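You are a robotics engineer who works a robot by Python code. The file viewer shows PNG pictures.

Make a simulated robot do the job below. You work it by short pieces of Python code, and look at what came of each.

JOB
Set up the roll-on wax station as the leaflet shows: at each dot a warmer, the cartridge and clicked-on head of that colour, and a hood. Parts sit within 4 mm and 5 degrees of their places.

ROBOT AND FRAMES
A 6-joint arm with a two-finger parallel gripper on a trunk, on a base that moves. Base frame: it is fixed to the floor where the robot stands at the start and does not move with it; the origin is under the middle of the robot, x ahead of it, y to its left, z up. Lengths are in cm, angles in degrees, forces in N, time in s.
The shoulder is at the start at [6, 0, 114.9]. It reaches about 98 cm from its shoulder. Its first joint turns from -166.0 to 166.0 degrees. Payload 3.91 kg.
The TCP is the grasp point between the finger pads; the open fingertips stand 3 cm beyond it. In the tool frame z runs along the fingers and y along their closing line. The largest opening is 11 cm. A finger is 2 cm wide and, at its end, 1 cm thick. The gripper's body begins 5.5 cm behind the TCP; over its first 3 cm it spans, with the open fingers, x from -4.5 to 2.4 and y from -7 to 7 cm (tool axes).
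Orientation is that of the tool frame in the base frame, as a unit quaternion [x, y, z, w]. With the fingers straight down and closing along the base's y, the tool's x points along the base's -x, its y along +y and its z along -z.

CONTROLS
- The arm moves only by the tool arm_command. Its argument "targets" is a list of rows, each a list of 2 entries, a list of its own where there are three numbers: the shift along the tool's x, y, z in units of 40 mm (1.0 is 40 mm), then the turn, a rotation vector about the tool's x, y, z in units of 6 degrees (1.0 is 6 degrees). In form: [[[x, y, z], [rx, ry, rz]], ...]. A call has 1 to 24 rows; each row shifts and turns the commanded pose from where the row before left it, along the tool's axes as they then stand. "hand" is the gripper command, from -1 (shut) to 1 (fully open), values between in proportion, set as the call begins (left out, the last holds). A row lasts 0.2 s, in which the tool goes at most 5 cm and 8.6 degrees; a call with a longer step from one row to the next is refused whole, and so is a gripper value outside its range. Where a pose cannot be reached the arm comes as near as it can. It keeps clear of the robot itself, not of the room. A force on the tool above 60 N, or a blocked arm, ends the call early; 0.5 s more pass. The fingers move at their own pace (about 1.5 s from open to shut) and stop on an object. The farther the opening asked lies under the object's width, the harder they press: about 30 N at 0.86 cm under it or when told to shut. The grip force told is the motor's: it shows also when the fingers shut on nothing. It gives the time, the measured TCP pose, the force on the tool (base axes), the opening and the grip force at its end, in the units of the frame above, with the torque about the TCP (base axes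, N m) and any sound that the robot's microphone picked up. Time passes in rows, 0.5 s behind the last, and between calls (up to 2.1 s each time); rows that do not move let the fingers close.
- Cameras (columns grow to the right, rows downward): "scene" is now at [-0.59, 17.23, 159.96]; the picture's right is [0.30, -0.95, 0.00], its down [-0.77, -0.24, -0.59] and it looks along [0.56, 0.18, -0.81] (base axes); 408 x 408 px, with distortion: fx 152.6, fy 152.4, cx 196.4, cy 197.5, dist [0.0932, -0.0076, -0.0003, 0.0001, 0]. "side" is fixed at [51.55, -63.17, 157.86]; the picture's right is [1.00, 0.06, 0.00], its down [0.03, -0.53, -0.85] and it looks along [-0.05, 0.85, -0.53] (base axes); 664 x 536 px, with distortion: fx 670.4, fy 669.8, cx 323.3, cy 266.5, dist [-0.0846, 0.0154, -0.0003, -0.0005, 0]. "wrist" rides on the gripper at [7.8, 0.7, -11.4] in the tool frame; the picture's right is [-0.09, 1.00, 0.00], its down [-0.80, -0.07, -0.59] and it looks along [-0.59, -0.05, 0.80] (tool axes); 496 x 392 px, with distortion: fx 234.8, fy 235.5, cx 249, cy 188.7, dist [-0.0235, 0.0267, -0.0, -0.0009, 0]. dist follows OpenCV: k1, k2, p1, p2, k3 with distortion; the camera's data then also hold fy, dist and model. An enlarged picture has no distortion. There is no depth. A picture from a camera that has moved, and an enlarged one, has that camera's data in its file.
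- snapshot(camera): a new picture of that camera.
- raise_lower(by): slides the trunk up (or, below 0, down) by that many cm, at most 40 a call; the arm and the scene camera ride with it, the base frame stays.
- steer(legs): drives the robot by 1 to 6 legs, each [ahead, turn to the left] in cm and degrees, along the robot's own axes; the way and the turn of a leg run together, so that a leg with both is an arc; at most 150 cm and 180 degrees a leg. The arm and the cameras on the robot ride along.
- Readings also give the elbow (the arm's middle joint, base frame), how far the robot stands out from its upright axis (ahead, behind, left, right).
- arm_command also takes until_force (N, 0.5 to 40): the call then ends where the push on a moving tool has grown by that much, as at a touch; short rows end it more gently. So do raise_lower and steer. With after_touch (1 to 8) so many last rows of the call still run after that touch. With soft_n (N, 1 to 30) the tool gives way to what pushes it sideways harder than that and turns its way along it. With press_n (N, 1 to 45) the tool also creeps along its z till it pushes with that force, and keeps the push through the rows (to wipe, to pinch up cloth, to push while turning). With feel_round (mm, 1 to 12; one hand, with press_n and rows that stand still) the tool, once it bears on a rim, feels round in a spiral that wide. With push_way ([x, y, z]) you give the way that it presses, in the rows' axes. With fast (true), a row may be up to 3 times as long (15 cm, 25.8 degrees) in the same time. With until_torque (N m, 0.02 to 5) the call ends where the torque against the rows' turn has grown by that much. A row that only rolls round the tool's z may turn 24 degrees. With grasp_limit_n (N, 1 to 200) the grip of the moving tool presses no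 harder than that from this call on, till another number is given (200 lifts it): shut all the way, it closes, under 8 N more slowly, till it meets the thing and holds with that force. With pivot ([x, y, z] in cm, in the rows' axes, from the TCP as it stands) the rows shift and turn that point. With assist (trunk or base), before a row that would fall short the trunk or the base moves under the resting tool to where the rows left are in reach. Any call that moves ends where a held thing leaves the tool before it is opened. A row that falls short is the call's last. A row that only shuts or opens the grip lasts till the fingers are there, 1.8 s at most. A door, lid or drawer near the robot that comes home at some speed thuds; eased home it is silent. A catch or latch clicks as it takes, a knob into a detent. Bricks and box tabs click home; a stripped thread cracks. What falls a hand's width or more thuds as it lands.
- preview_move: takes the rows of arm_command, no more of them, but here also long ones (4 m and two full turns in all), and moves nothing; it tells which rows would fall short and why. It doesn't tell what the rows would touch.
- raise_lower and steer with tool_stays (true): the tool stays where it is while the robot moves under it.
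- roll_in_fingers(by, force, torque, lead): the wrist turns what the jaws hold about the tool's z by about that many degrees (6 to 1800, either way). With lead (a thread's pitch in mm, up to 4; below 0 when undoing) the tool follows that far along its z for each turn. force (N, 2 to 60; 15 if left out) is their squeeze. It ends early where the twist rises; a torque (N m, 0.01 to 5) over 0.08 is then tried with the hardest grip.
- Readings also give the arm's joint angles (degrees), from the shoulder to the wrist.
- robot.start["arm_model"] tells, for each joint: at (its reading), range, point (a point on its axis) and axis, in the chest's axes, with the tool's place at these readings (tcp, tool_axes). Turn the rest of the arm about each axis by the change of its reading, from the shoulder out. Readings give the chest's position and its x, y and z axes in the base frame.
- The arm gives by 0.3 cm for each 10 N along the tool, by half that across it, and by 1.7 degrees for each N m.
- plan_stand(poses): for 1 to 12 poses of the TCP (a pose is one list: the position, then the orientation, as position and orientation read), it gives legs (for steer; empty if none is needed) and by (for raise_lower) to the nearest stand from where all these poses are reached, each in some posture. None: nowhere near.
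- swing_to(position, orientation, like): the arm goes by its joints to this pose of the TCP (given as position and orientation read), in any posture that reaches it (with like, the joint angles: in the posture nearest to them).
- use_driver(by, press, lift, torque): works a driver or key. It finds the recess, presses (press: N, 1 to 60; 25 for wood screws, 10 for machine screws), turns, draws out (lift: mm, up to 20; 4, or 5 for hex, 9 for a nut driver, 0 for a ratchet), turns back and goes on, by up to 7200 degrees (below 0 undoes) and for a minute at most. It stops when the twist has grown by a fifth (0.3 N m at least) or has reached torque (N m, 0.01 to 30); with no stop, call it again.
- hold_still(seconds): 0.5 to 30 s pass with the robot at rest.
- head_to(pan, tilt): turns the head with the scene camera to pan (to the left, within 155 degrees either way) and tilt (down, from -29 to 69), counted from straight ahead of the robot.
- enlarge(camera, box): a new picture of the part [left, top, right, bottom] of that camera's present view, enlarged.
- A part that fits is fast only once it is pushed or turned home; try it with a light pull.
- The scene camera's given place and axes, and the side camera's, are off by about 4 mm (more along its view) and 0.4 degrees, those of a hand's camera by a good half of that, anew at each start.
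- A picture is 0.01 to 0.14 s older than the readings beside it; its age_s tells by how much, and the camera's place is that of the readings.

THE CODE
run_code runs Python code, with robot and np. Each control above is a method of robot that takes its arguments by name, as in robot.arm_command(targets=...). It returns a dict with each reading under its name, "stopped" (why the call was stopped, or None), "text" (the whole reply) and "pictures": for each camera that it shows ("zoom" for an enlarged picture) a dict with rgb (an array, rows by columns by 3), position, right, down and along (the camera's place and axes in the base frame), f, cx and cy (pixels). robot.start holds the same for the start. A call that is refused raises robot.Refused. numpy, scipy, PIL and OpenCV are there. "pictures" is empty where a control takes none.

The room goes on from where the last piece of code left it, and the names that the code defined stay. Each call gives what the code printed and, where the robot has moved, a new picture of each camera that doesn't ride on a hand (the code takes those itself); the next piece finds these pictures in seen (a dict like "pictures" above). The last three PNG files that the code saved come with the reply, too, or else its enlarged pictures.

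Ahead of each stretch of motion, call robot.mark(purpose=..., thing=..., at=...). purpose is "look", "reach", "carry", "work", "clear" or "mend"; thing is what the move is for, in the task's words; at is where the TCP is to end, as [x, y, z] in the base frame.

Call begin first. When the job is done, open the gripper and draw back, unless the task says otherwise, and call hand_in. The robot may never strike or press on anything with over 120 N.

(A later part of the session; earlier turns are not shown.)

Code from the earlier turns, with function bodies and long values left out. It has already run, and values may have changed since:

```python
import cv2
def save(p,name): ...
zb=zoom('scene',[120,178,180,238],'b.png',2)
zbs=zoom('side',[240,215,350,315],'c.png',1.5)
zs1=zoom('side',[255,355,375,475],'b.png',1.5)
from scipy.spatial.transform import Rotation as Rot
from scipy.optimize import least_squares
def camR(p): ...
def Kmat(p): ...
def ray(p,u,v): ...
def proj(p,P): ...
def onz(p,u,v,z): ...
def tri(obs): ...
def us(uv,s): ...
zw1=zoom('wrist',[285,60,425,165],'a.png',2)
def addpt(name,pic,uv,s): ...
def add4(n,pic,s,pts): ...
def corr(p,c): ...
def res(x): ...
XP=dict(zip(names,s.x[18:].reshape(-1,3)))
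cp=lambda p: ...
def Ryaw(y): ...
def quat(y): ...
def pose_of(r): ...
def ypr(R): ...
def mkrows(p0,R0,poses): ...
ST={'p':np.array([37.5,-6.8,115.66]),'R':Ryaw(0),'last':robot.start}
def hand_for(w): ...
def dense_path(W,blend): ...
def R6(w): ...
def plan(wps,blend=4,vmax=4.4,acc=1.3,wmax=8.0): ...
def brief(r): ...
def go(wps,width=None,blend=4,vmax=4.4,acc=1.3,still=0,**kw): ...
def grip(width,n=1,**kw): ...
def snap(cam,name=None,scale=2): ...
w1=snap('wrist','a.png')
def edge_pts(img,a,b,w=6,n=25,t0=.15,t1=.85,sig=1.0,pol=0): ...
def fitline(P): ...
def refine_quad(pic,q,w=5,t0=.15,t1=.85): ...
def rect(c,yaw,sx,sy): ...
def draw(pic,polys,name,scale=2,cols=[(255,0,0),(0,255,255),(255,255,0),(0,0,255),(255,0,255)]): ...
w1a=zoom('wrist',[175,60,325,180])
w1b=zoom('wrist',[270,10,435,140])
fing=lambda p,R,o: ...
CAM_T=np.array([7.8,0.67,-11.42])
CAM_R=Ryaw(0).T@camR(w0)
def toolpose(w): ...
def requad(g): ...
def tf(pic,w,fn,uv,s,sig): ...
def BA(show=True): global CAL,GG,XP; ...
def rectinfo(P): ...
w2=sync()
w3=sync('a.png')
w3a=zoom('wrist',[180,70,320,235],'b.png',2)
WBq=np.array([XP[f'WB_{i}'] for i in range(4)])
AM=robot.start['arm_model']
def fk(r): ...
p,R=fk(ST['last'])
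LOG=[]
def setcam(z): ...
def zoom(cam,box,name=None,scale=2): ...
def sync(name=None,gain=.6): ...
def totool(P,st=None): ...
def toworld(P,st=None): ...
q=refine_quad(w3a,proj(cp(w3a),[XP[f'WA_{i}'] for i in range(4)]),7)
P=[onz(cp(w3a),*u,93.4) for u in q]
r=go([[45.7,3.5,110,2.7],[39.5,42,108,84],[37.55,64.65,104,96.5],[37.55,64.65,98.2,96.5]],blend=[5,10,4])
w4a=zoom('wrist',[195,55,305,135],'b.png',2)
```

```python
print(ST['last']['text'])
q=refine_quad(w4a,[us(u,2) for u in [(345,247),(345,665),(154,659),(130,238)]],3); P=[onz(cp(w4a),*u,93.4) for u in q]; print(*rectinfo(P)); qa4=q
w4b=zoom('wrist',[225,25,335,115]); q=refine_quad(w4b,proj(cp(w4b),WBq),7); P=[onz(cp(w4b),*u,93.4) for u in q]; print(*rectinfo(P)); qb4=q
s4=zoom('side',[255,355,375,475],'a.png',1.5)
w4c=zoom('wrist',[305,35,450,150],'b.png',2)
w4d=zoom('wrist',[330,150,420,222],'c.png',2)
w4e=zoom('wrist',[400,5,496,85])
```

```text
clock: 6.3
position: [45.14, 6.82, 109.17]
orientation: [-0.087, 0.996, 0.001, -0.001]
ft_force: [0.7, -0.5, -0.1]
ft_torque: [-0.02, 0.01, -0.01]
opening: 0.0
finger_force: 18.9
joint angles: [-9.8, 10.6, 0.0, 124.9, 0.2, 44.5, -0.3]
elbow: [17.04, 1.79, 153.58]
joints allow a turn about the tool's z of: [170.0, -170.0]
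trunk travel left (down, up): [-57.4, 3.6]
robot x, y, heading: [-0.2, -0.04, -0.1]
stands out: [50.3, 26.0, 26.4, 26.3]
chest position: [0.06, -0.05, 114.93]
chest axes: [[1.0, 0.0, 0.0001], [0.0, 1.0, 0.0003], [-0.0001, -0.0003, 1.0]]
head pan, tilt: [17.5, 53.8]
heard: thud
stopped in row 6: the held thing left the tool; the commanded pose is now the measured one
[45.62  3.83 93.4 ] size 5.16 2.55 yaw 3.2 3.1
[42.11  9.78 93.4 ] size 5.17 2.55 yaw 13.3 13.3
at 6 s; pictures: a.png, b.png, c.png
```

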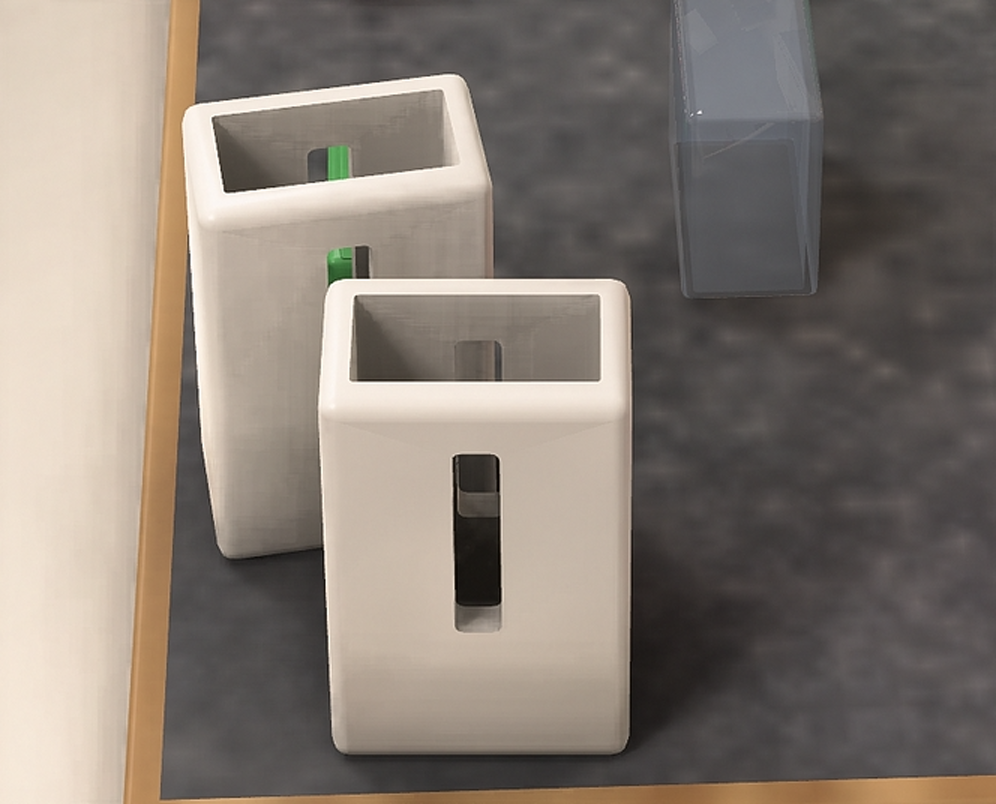

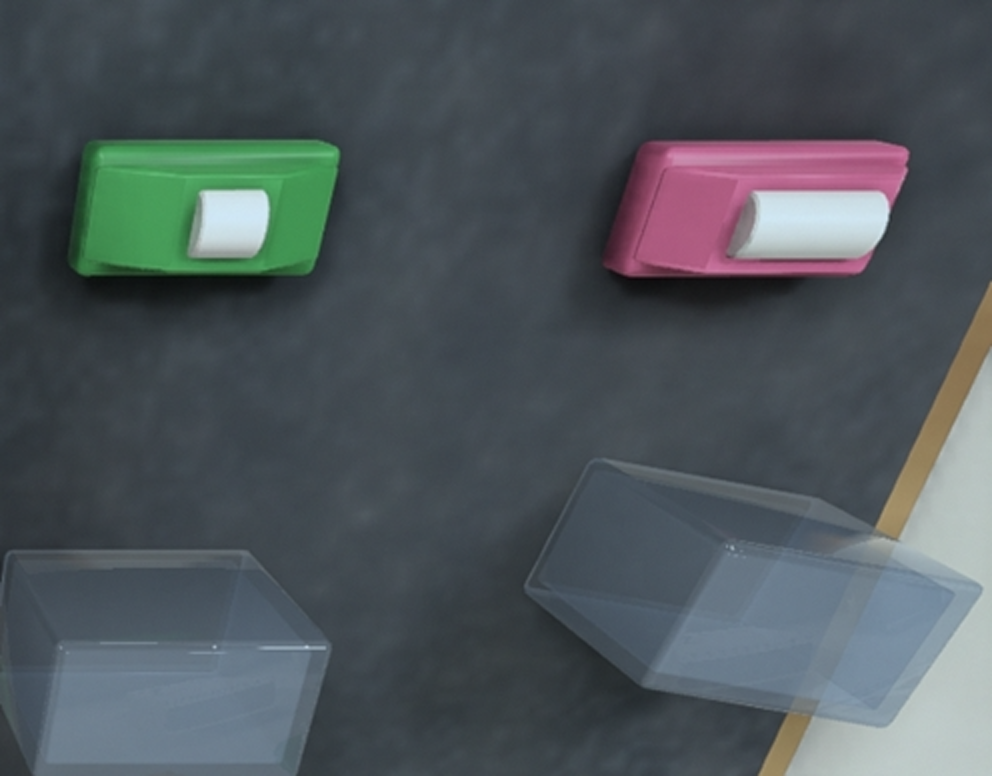

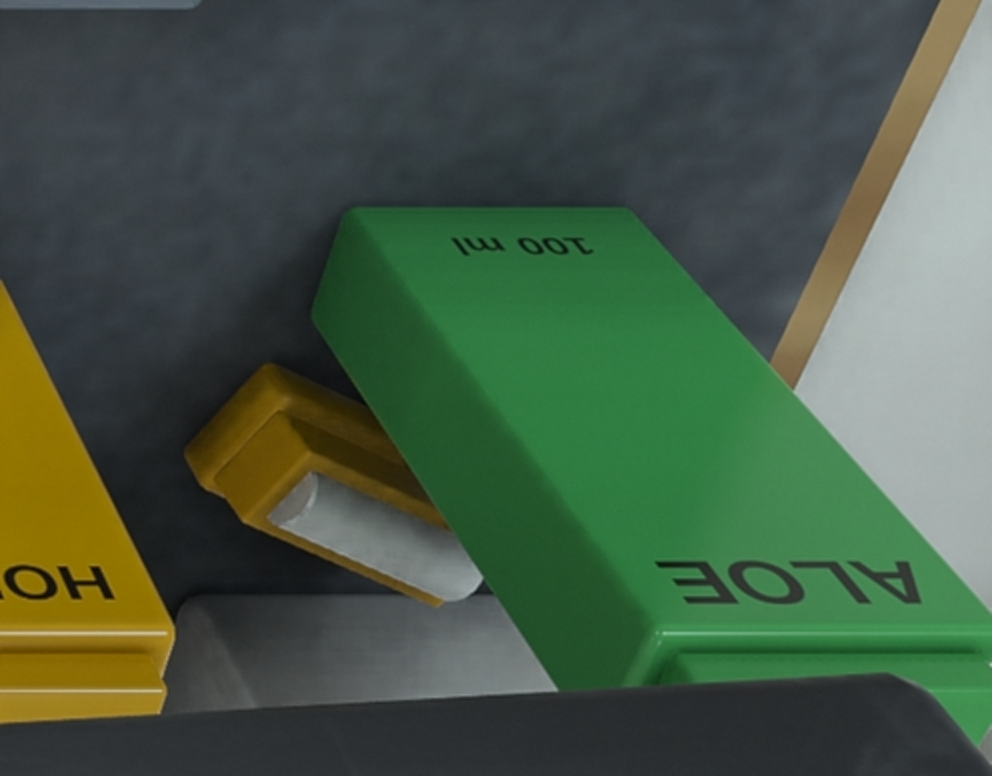

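```python
robot.mark(purpose='mend',thing='warmer',at=[45.66,3.82,91.8])
r=go([[45.66,3.82,102,3.2],[45.66,3.82,91.8,3.2]],width=4.9,blend=3,vmax=2.2,acc=.8)
w5=sync('a.png',gain=.4)
if not r['stopped'] and np.linalg.norm(r['ft_force'])<4:
    r=grip(0,n=2)
    w5a=zoom('wrist',[180,70,320,235],'b.png',2)
    s5=zoom('side',[255,365,375,485],'c.png',1.5)
```

```text
t 8.9 pos [45.76  3.77 91.83] ypr [ 3.09 -0.34  0.01] F [0.7, 0.0, 0.0] T [-0.02, 0.01, -0.01] open 4.93 grip 0.1 stop None | cmd [45.66  3.82 91.8 ] [ 3.2  0.  -0. ]
    {"joints allow a turn about the tool's z of": [170.0, -170.0]}
meas-cmd [ 0.08 -0.01  0.07] [-0.1  -0.35 -0.01] each [ 0.02 -0.04 -0.04] [-0.07  0.06 -0.04] [ 0.05 -0.02  0.08]
est [45.69  3.81 91.83] [ 3.14 -0.21 -0.01]
t 9.9 pos [45.68  3.74 91.71] ypr [ 3.09 -0.34  0.01] F [1.6, -0.1, -0.1] T [-0.03, 0.03, 0.01] open 3.96 grip 29.8 stop None | cmd [45.69  3.81 91.83] [ 3.14 -0.21 -0.01]
    {'mean force': [0.21, 0.03, 0.58], "joints allow a turn about the tool's z of": [170.0, -170.0]}
at 10 s; pictures: scene, side, a.png, b.png, c.png
```

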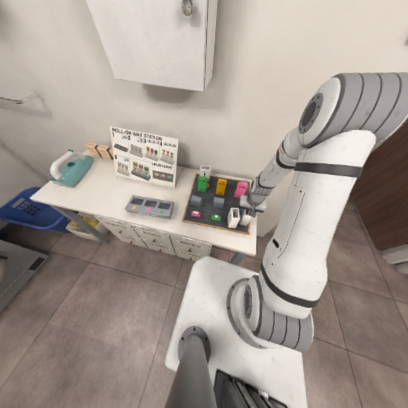

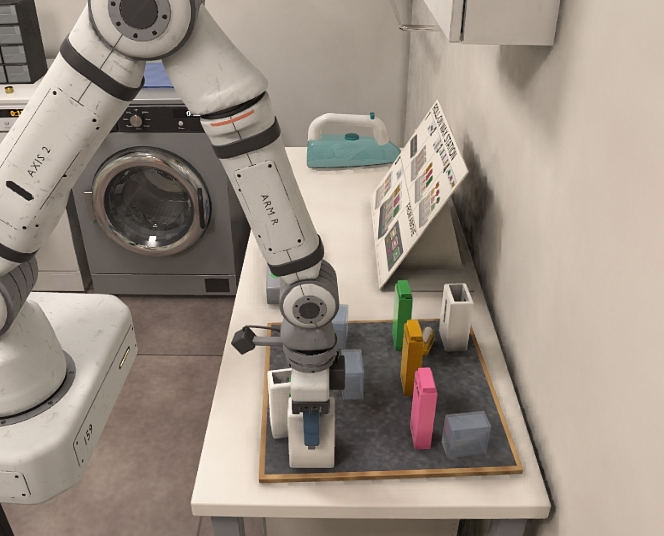

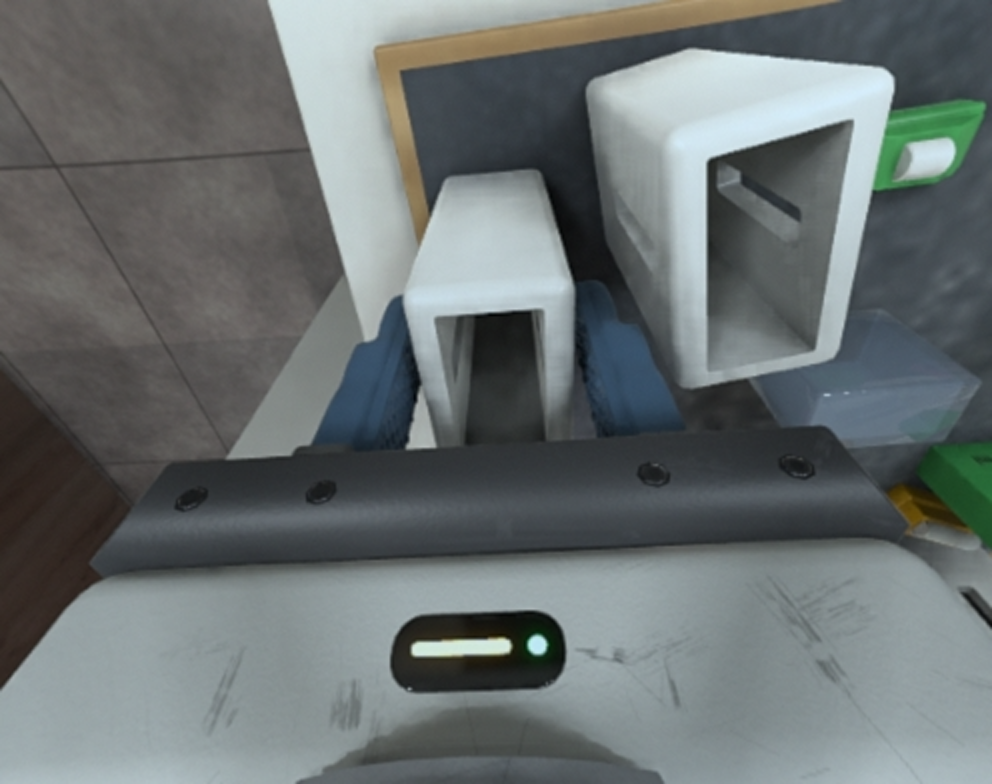

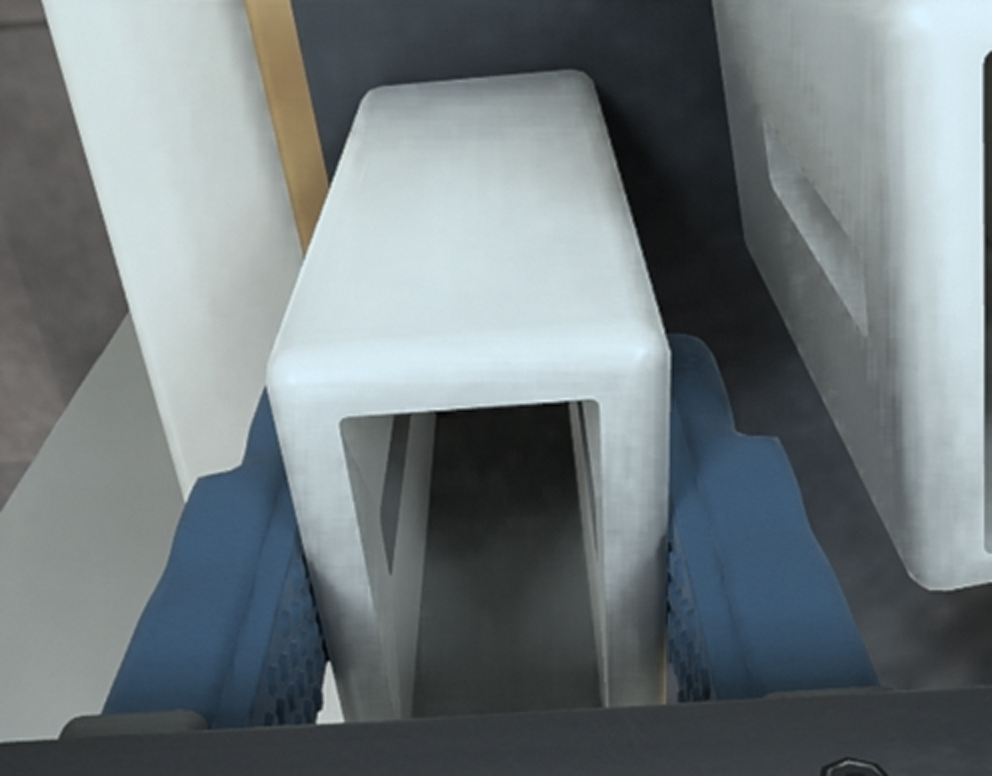

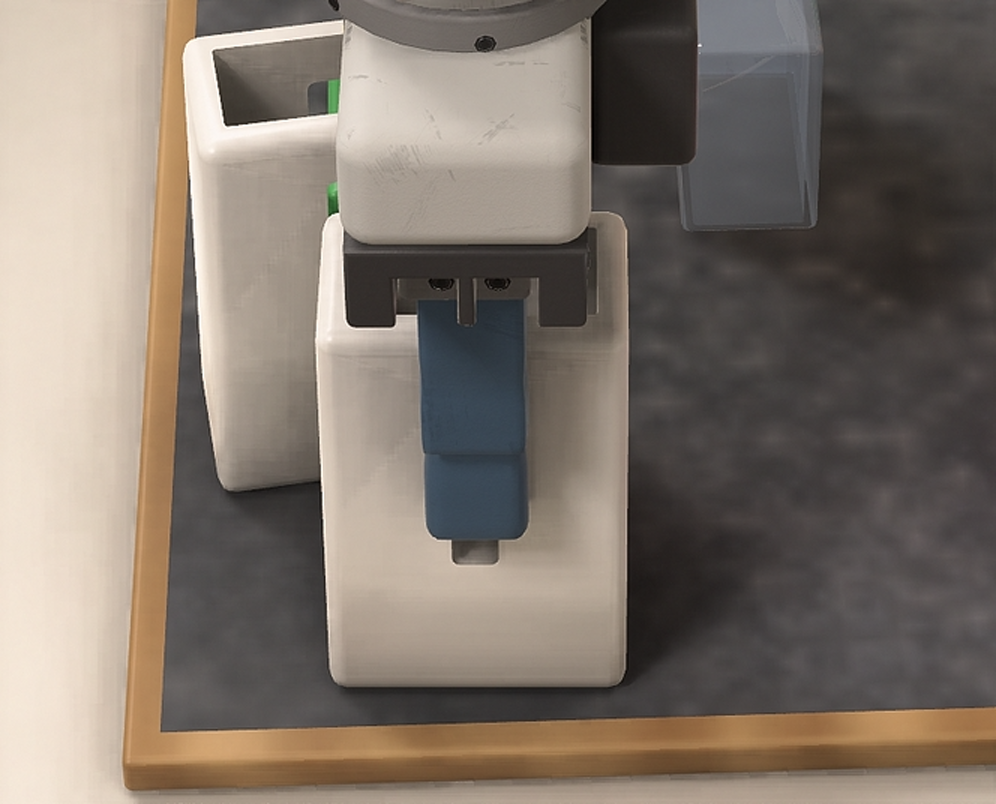

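```python
robot.mark(purpose='carry',thing='warmer',at=[37.55,64.65,92])
r=go([[45.75,3.75,95,3.2]],vmax=1.2,acc=.4,still=3)
w6a=zoom('wrist',[180,70,320,235],'b.png',2)
```

```text
t 11.8 pos [45.72  3.8  94.95] ypr [ 3.09  0.11 -0.23] F [-0.2, 0.9, -2.1] T [-0.04, -0.02, -0.02] open 3.96 grip 29.7 stop None | cmd [45.75  3.75 95.  ] [ 3.2  0.  -0. ]
    {'mean force': [0.44, -0.1, -1.63], "joints allow a turn about the tool's z of": [170.0, -170.0]}
at 12 s; pictures: scene, side, b.png
```

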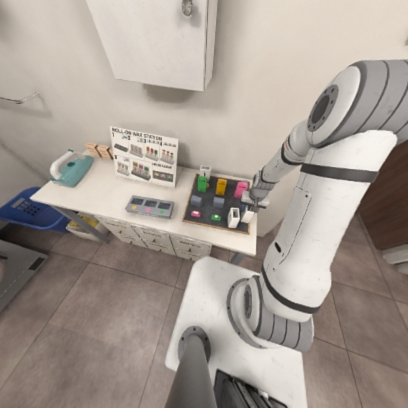

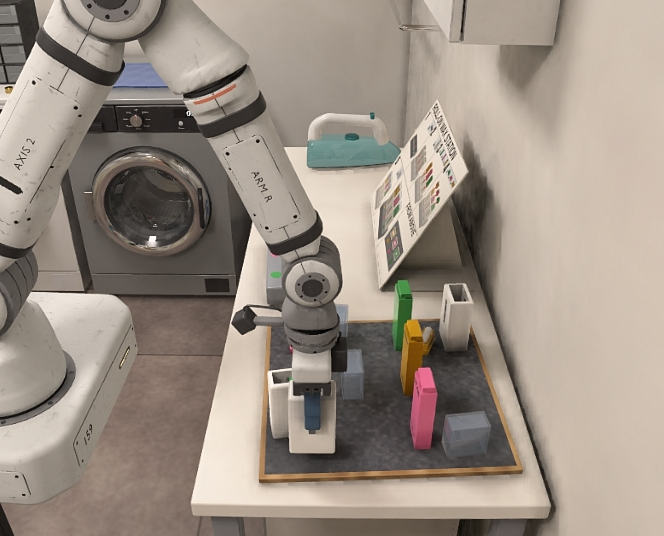

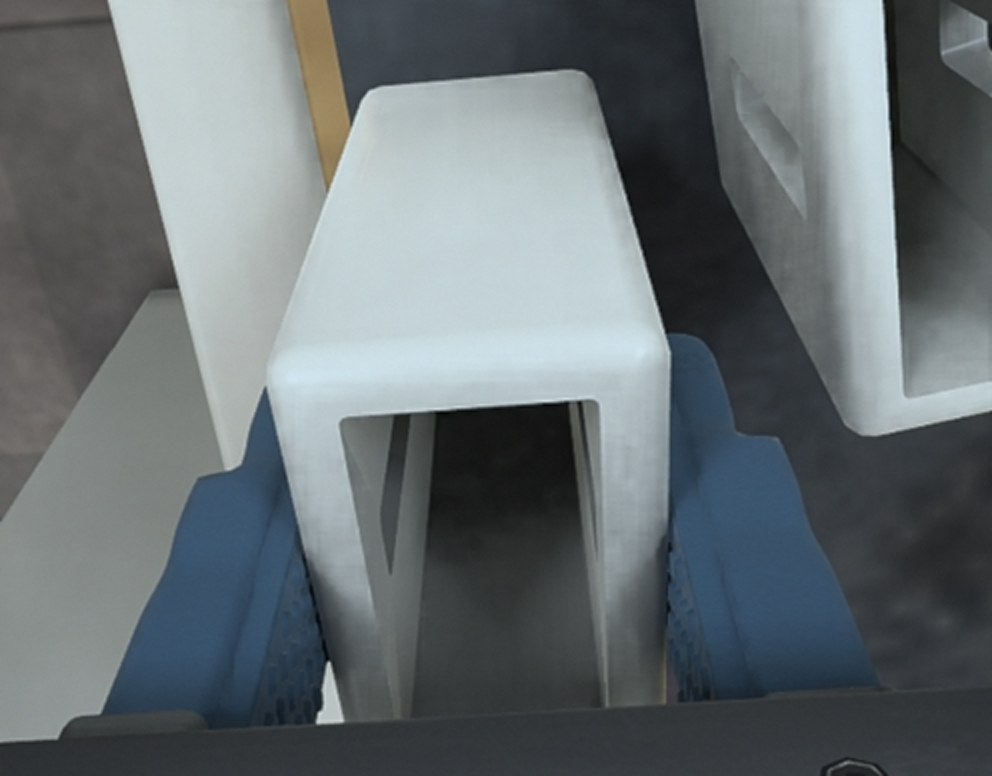

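```python
r=go([[45.75,3.7,105,3.2],[39.8,42,103,78],[37.55,64.65,100,96.5],[37.55,64.65,95.8,96.5]],blend=[3,10,3],acc=.8,vmax=4.4)
print(r['joint angles'])
w7=sync('a.png')
w7a=zoom('wrist',[195,55,305,135],'b.png',2)
s7=zoom('side',[245,185,345,275],'c.png',1.5)
```

```text
t 17.0 pos [37.59 64.58 95.63] ypr [96.32  0.17  0.15] F [1.0, 0.1, -1.5] T [-0.01, 0.0, -0.01] open 3.96 grip 29.8 stop None | cmd [37.55 64.65 95.8 ] [96.5  0.  -0. ]
    {"joints allow a turn about the tool's z of": [200.0, -140.0]}
[-64.0, 62.7, 0.0, 54.6, 0.2, 62.6, -32.5]
meas-cmd [-0.03 -0.02 -0.13] [-0.07  0.17  0.12] each [ 0.07 -0.05 -0.04] [-0.11  0.02 -0.12] [0.04 0.03 0.15]
est [37.53 64.64 95.72] [96.44  0.14  0.09]
at 17 s; pictures: scene, side, a.png, b.png, c.png
```

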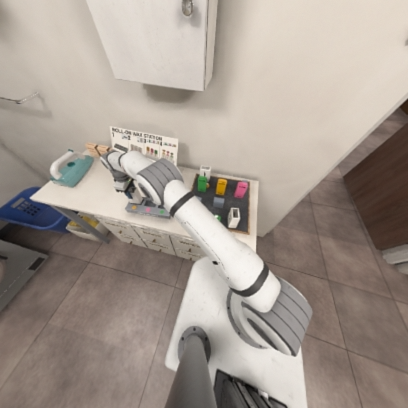

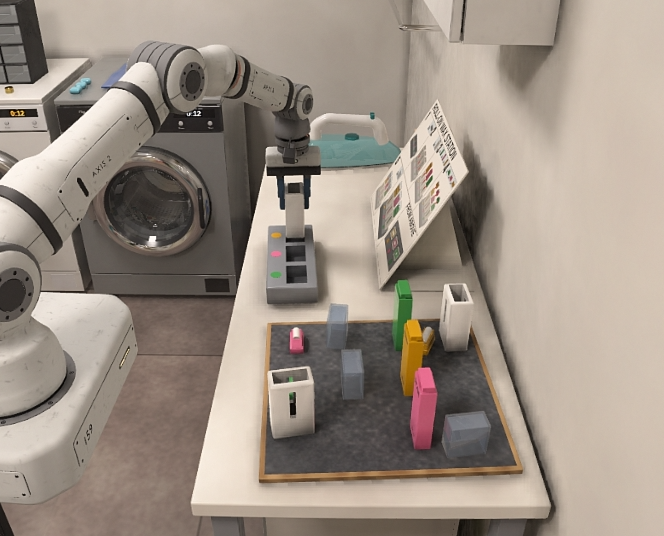

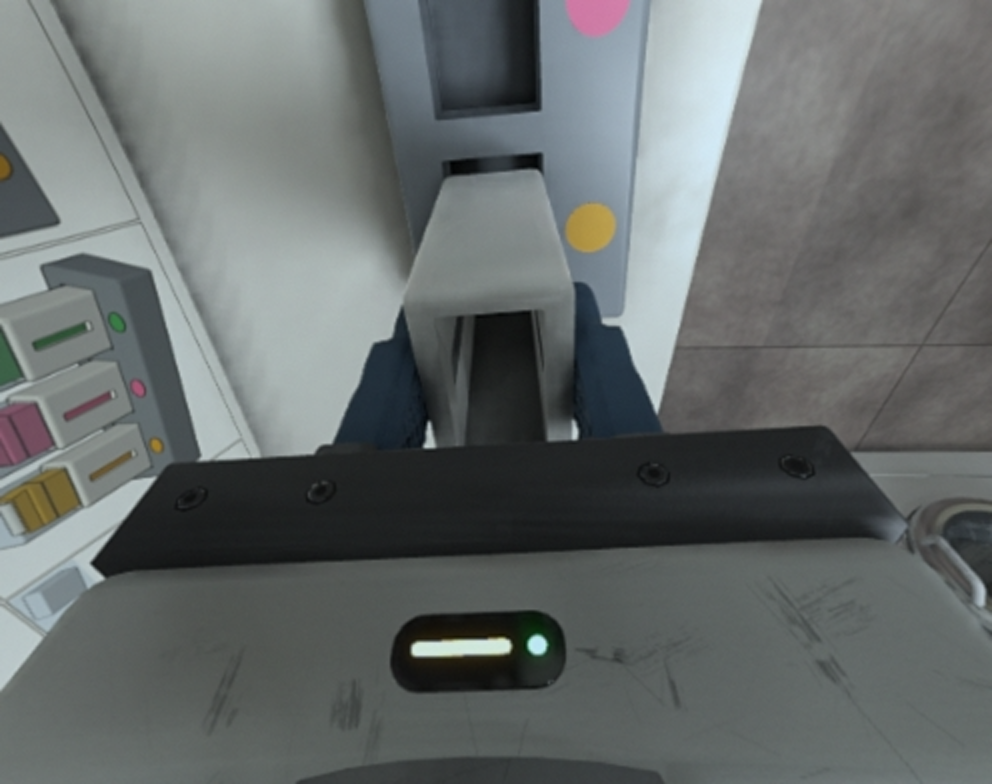

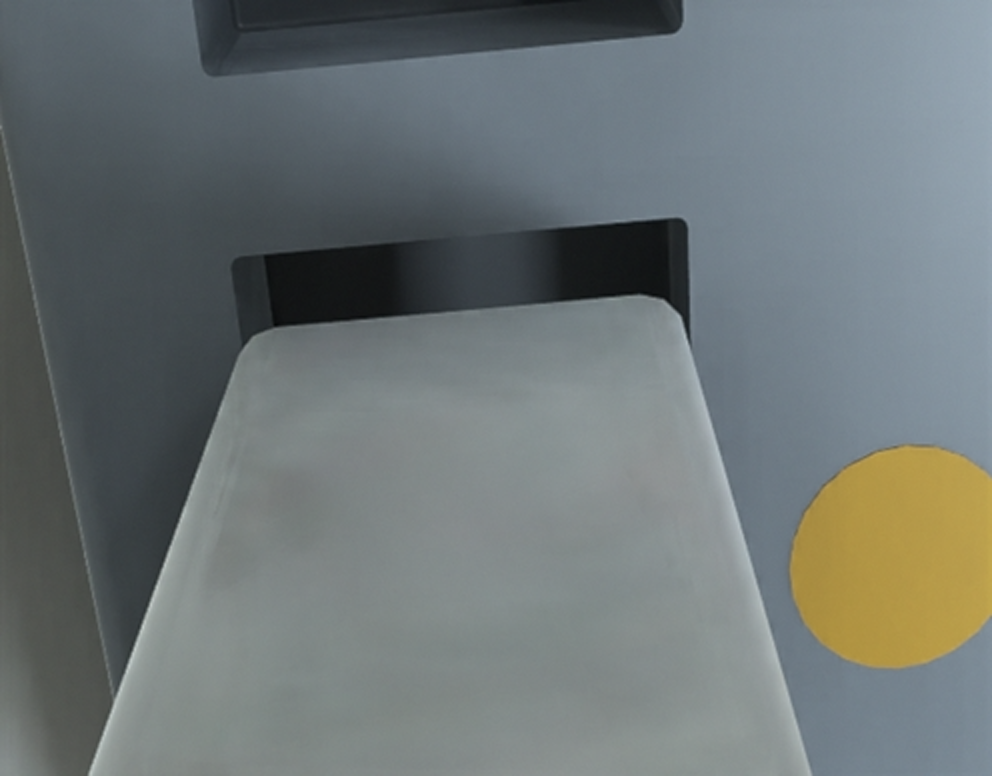

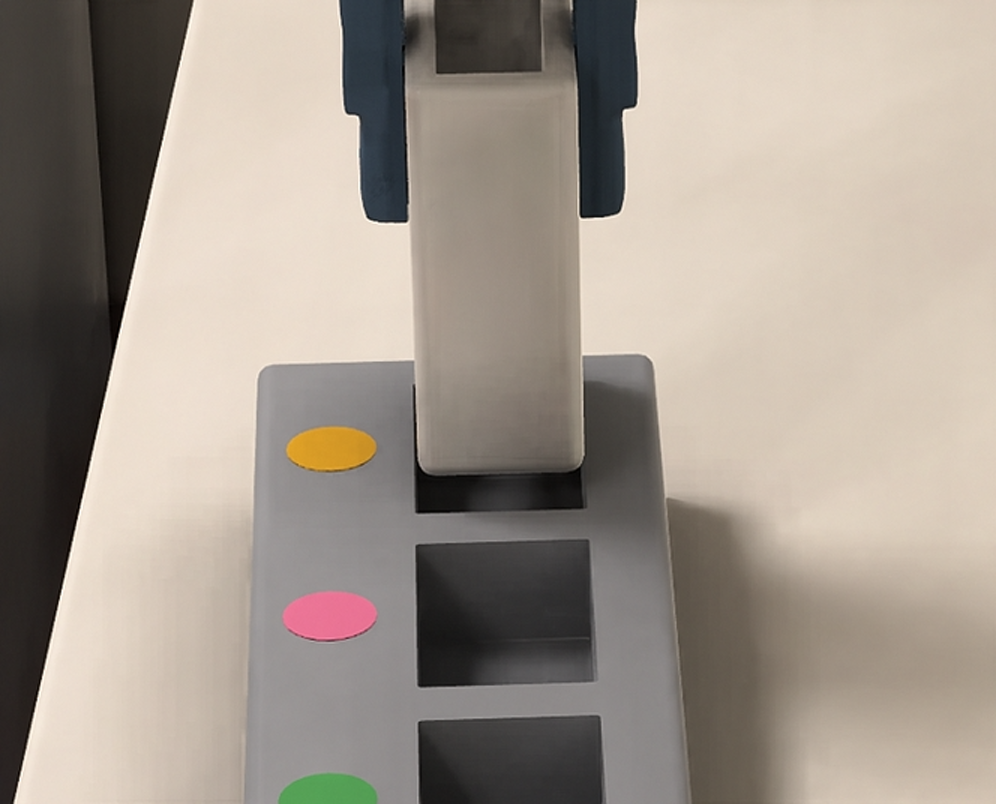

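```python
def oR(x): return Rot.from_euler('zyx',x[3:6],degrees=True).as_matrix()
# box edge code: three chars for x,y,z: '+','-' or '*' (runs along); z '-' bottom, '+' top. Object: x thin way, y long way.
def bedge(code,sx,sy,z0,z1,r=0.,t=(.15,.85)):
    lo=np.array([-sx/2+r,-sy/2+r,z0+r]);hi=np.array([sx/2-r,sy/2-r,z1-r])
    A=np.array([hi[i] if c=='+' else lo[i] for i,c in enumerate(code)]);B=np.array([lo[i] if c=='-' else hi[i] for i,c in enumerate(code)])
    return (A+(B-A)*t[0],A+(B-A)*t[1],r,(lo+hi)/2)
def eproj(c,x,e):
    A,B,r,C=e; R=oR(x); A=x[:3]+R@A;B=x[:3]+R@B;C=x[:3]+R@C
    n=np.cross(B-A,A-c['position']);n/=np.linalg.norm(n)
    if n@(A-C)<0:n=-n
    return proj(c,[A+r*n,B+r*n])
def fit(model,x0,sig,ws=(8,3),names=None,label='',scale=None):
    # model(x)-> list of (pic,[edges])
    x0=np.array(x0,float);x=x0.copy();sig=np.array(sig,float); C={id(p):cp(p) for p,_ in model(x)}
    for w in ws:
        obs=[]
        for p,E in model(x):
            for e in E:
                a,b=eproj(C[id(p)],x,e); obs.append(edge_pts(p['rgb'],a,b,w,n=12,t0=0,t1=1))
        def res(x,parts=False):
            out=[];k=0
            for p,E in model(x):
                for e in E:
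                    a,b=eproj(C[id(p)],x,e); d=(b-a)/np.linalg.norm(b-a); out.append((obs[k]-a)@np.array([-d[1],d[0]]) if len(obs[k]) else np.zeros(0));k+=1
            if parts: return out
            o=np.concatenate(out); o=np.sign(o)*np.sqrt(2*np.log1p(o*o/2))*0.5
            return np.r_[o,(x-x0)/sig]
        x=least_squares(res,x,max_nfev=20).x
    print(label,x,'res',np.array([np.median(o) if len(o) else np.nan for o in res(x,True)]).round(1))
    if names:
        for (p,E),n in zip(model(x),names):
            if n: draw(p,[eproj(C[id(p)],x,e) for e in E],n,1.5 if p['cam']=='side' else 2,cols=[(255,0,0)])
    return x
w7b=zoom('wrist',[180,70,320,235]); w7c=zoom('wrist',[180,0,330,110])
# warmer dimensions from WB and the held one
def wedges(x,codes,inner=()):
    sx,sy,h,r=x[6:10] if len(x)>6 else WD
    return [bedge(c[0] if isinstance(c,tuple) else c,sx,sy,-h,0,r,c[1] if isinstance(c,tuple) else (.15,.85)) for c in codes]+[bedge(c[0] if isinstance(c,tuple) else c,2.55,5.17,-1,0,0,c[1] if isinstance(c,tuple) else (.15,.85)) for c in inner]
IN=['-*+','+*+','*-+','*++']
# WA at the start: object yaw -87.3 => object +y = world +x, object +x = world -y
xa=fit(lambda x:[(zs1,wedges(x,['+*-','+-*','++*'],IN)),(w1a,wedges(x,['*--','--*','+-*','-*+','*++'],IN)),(zw1,wedges(x,['*--','--*','+*-','++*','*++'],IN))],[45.67,3.66,93.4,-87.3,0,0,3.96,6.4,10.5,.35],[.3,.3,.3,2,.02,.02,.1,.2,.3,.1],ws=(5,2.5),names=['a.png','b.png',None])
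```

```text
[ 45.67   3.66  93.39 -87.23   0.     0.     4.03   6.47  10.54   0.41] res [-0.2  0.5  0.  -0.3 -0.   0.   0.   0.5  0.  -0.1 -0.2 -0.  -0.  -0.  -0.5 -0.2  0.3 -0.2  0.1  0.2  0.3  0.4  0.2  0.2  0.3]
at 17 s; pictures: a.png, b.png
```

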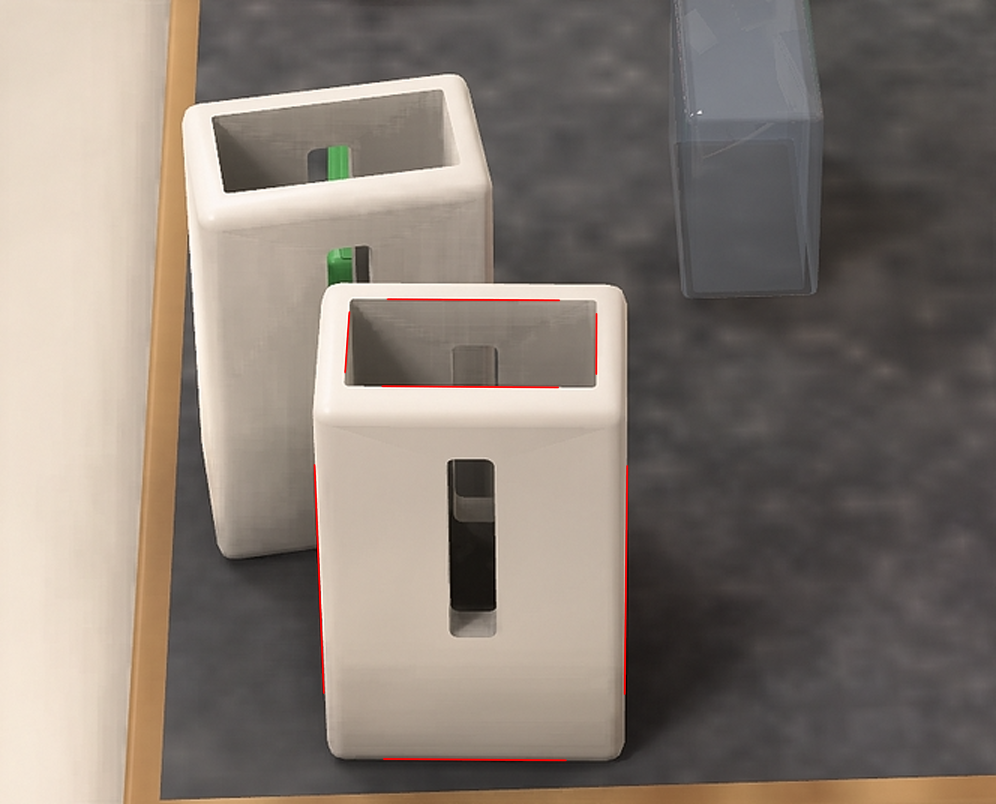

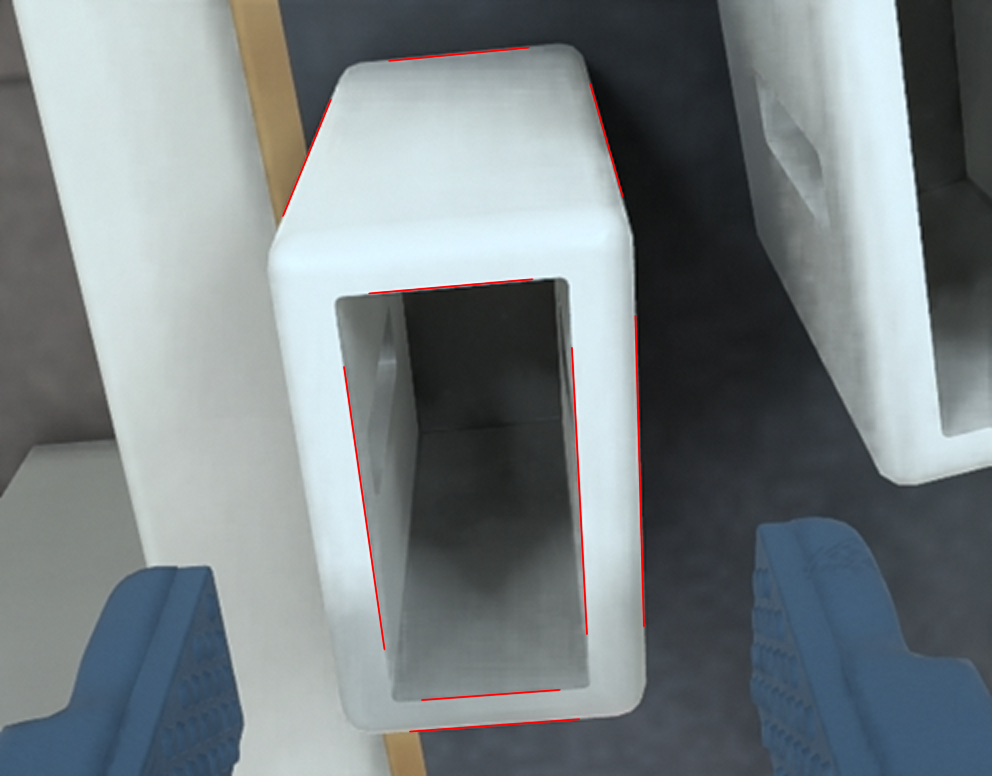

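```python
WD=(4.02,6.46,10.52,.4)
def sedges(k,codes):
    out=[]
    for c in codes:
        A,B,r,C=bedge(c[0] if isinstance(c,tuple) else c,4.16,6.58,-1,0,0,c[1] if isinstance(c,tuple) else (.15,.85)); o=np.array([0,-8.03*k,0]); out.append((A+o,B+o,r,C+o))
    return out
xs_w=fit(lambda x:[(w7c,sedges(0,['*-+',('-*+',(.03,.12)),('+*+',(.03,.12))])+sedges(1,['*++',('-*+',(.55,.95)),('+*+',(.55,.95))])),(w7a,sedges(0,['*-+',('-*+',(.03,.12)),('+*+',(.03,.12))]))],[37.55,64.65,86.02,6.5,0,0],[.3,.3,.02,1,.02,.02],names=['a.png',None],label='socket wrist')
xs_s=fit(lambda x:[(zbs,sum([sedges(k,IN) for k in range(3)],[])),(zb,sum([sedges(k,IN) for k in range(3)],[]))],[37.55,64.65,86.02,6.5,0,0],[.3,.3,.3,1,.02,.02],ws=(3,2),label='socket fixed')
HW=lambda x:wedges(x,['*--','--*','+-*'],['*-+',('-*+',(.1,.6)),('+*+',(.1,.6))])
xw_w=fit(lambda x:[(w7b,HW(x))],[37.55,64.65,97.3,6.5,0,0],[.3,.3,.3,1,1,1],names=['b.png'],label='warmer wrist')
xw_s=fit(lambda x:[(w7b,HW(x)),(s7,wedges(x,['*--',('--*',(.05,.55)),('+-*',(.05,.55))],['*-+']))],xw_w,[.3,.3,.3,1,1,1],names=[None,'c.png'],label='warmer both')
for x in (xw_w,xw_s): print('bottom',x[:3]+oR(x)@[0,0,-10.52],'tool',totool(x[:3]),totool(x[:3]+oR(x)@[0,0,-10.52]))
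```

```text
socket wrist [37.48 64.71 86.03  6.21 -0.   -0.  ] res [-0.3 -0.7  1.3  0.1 -0.8  0.9  0.8 -1.3  0.5]
socket fixed [37.54 64.66 86.01  6.48  0.    0.  ] res [ 0.1  0.  -0.  -0.   0.  -0.1 -0.  -0.  -0.  -0.   0.2  0.2  0.   0.  -0.4 -0.3 -0.   0.2 -0.  -0.   0.2  0.2  0.2  0.2]
warmer wrist [37.55 64.67 97.31  6.46  0.29 -0.38] res [-0.1 -0.3  0.2 -0.1  2.  -0.1]
warmer both [37.53 64.62 97.42  6.61 -0.17 -0.16] res [ 0.1 -0.6 -1.   0.3  0.2  0.1  0.   1.3  0.4 -0.2]
bottom [37.5  64.6  86.79] tool [-0.03 -0.02 -1.59] [0.05 0.02 8.93]
bottom [37.56 64.59 86.9 ] tool [ 0.01  0.01 -1.7 ] [ 0.07 -0.04  8.82]
at 17 s; pictures: a.png, b.png, c.png
```

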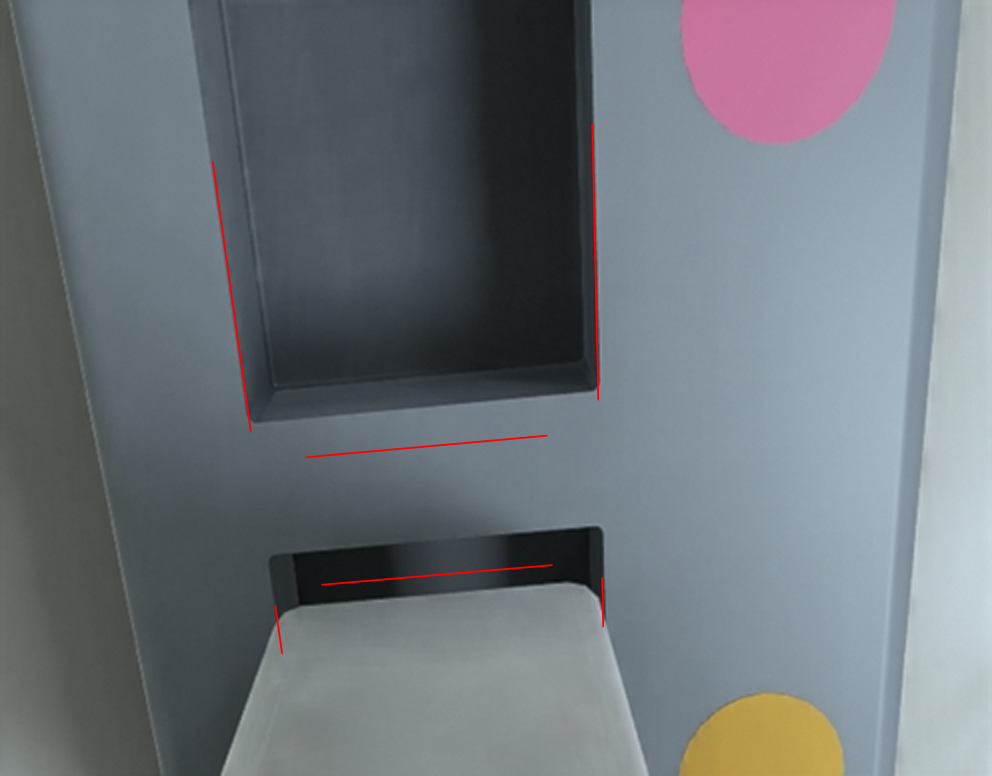

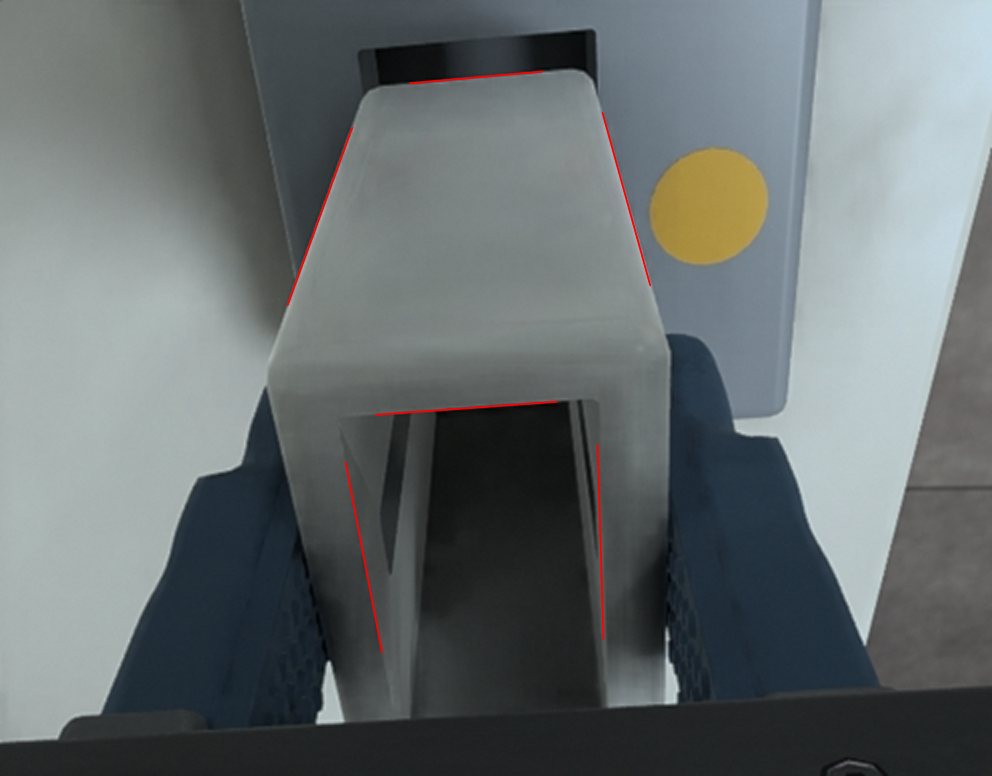

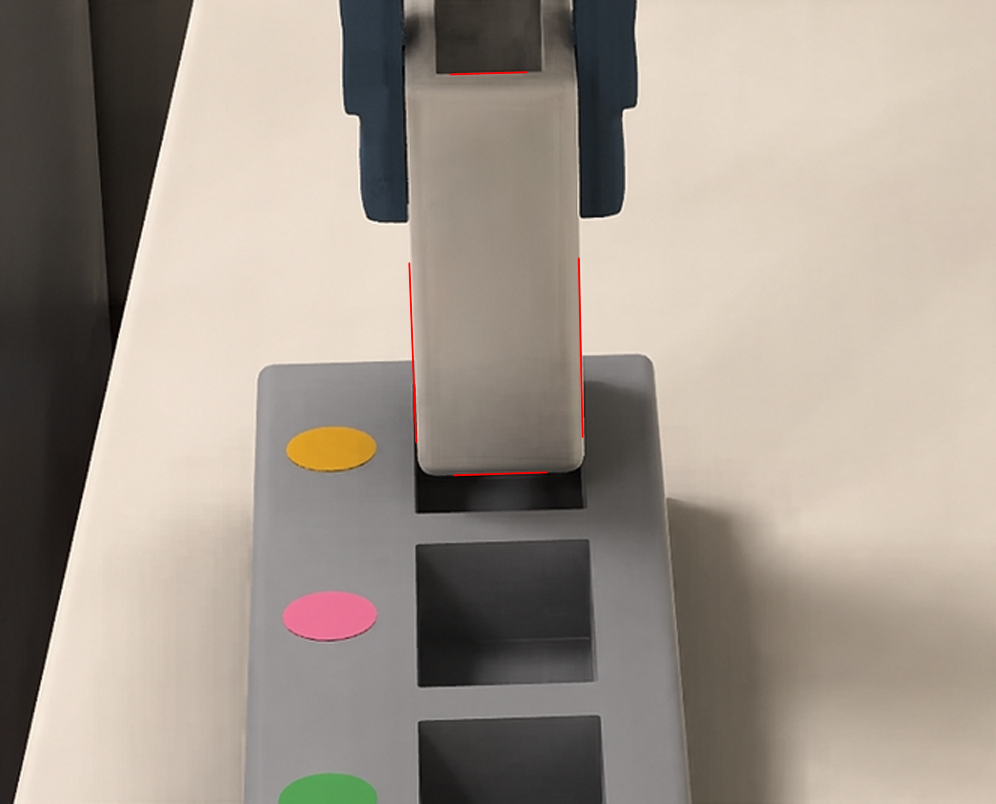

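```python
SW0=lambda x:[(w7c,sedges(0,['*-+',('-*+',(.03,.1)),('+*+',(.03,.1))])+sedges(1,['*++',('-*+',(.3,.95)),('+*+',(.3,.95))])),(w7a,sedges(0,['*-+',('-*+',(.03,.1)),('+*+',(.03,.1))]))]
xs_w=fit(SW0,[37.53,64.25,86.02,6.4,0,0],[.3,.3,.3,1,.02,.02],ws=(5,2.5),names=['a.png',None],label='socket wrist')
s7b=zoom('side',[245,130,345,220]); 
scr=np.array([[GG[2],y,GG[3]] for y in (-GG[5],-GG[4],GG[4],GG[5])])
print(proj(cp(s7b),toworld(scr))*1.5); save(cv2.resize((255*(s7b['rgb']/255.)**.6).astype(np.uint8),None,fx=1.5,fy=1.5,interpolation=cv2.INTER_CUBIC),'b.png')
c7=zoom('scene',[105,165,165,225],'c.png',2)
```

```text
socket wrist [37.51 64.27 86.21  6.38  0.   -0.  ] res [-0.   0.1 -0.   0.2  0.   0.  -0.  -0.  -0. ]
[[684.69 369.88]
 [593.92 371.78]
 [373.49 376.41]
 [282.27 378.33]]
at 17 s; pictures: a.png, b.png, c.png
```

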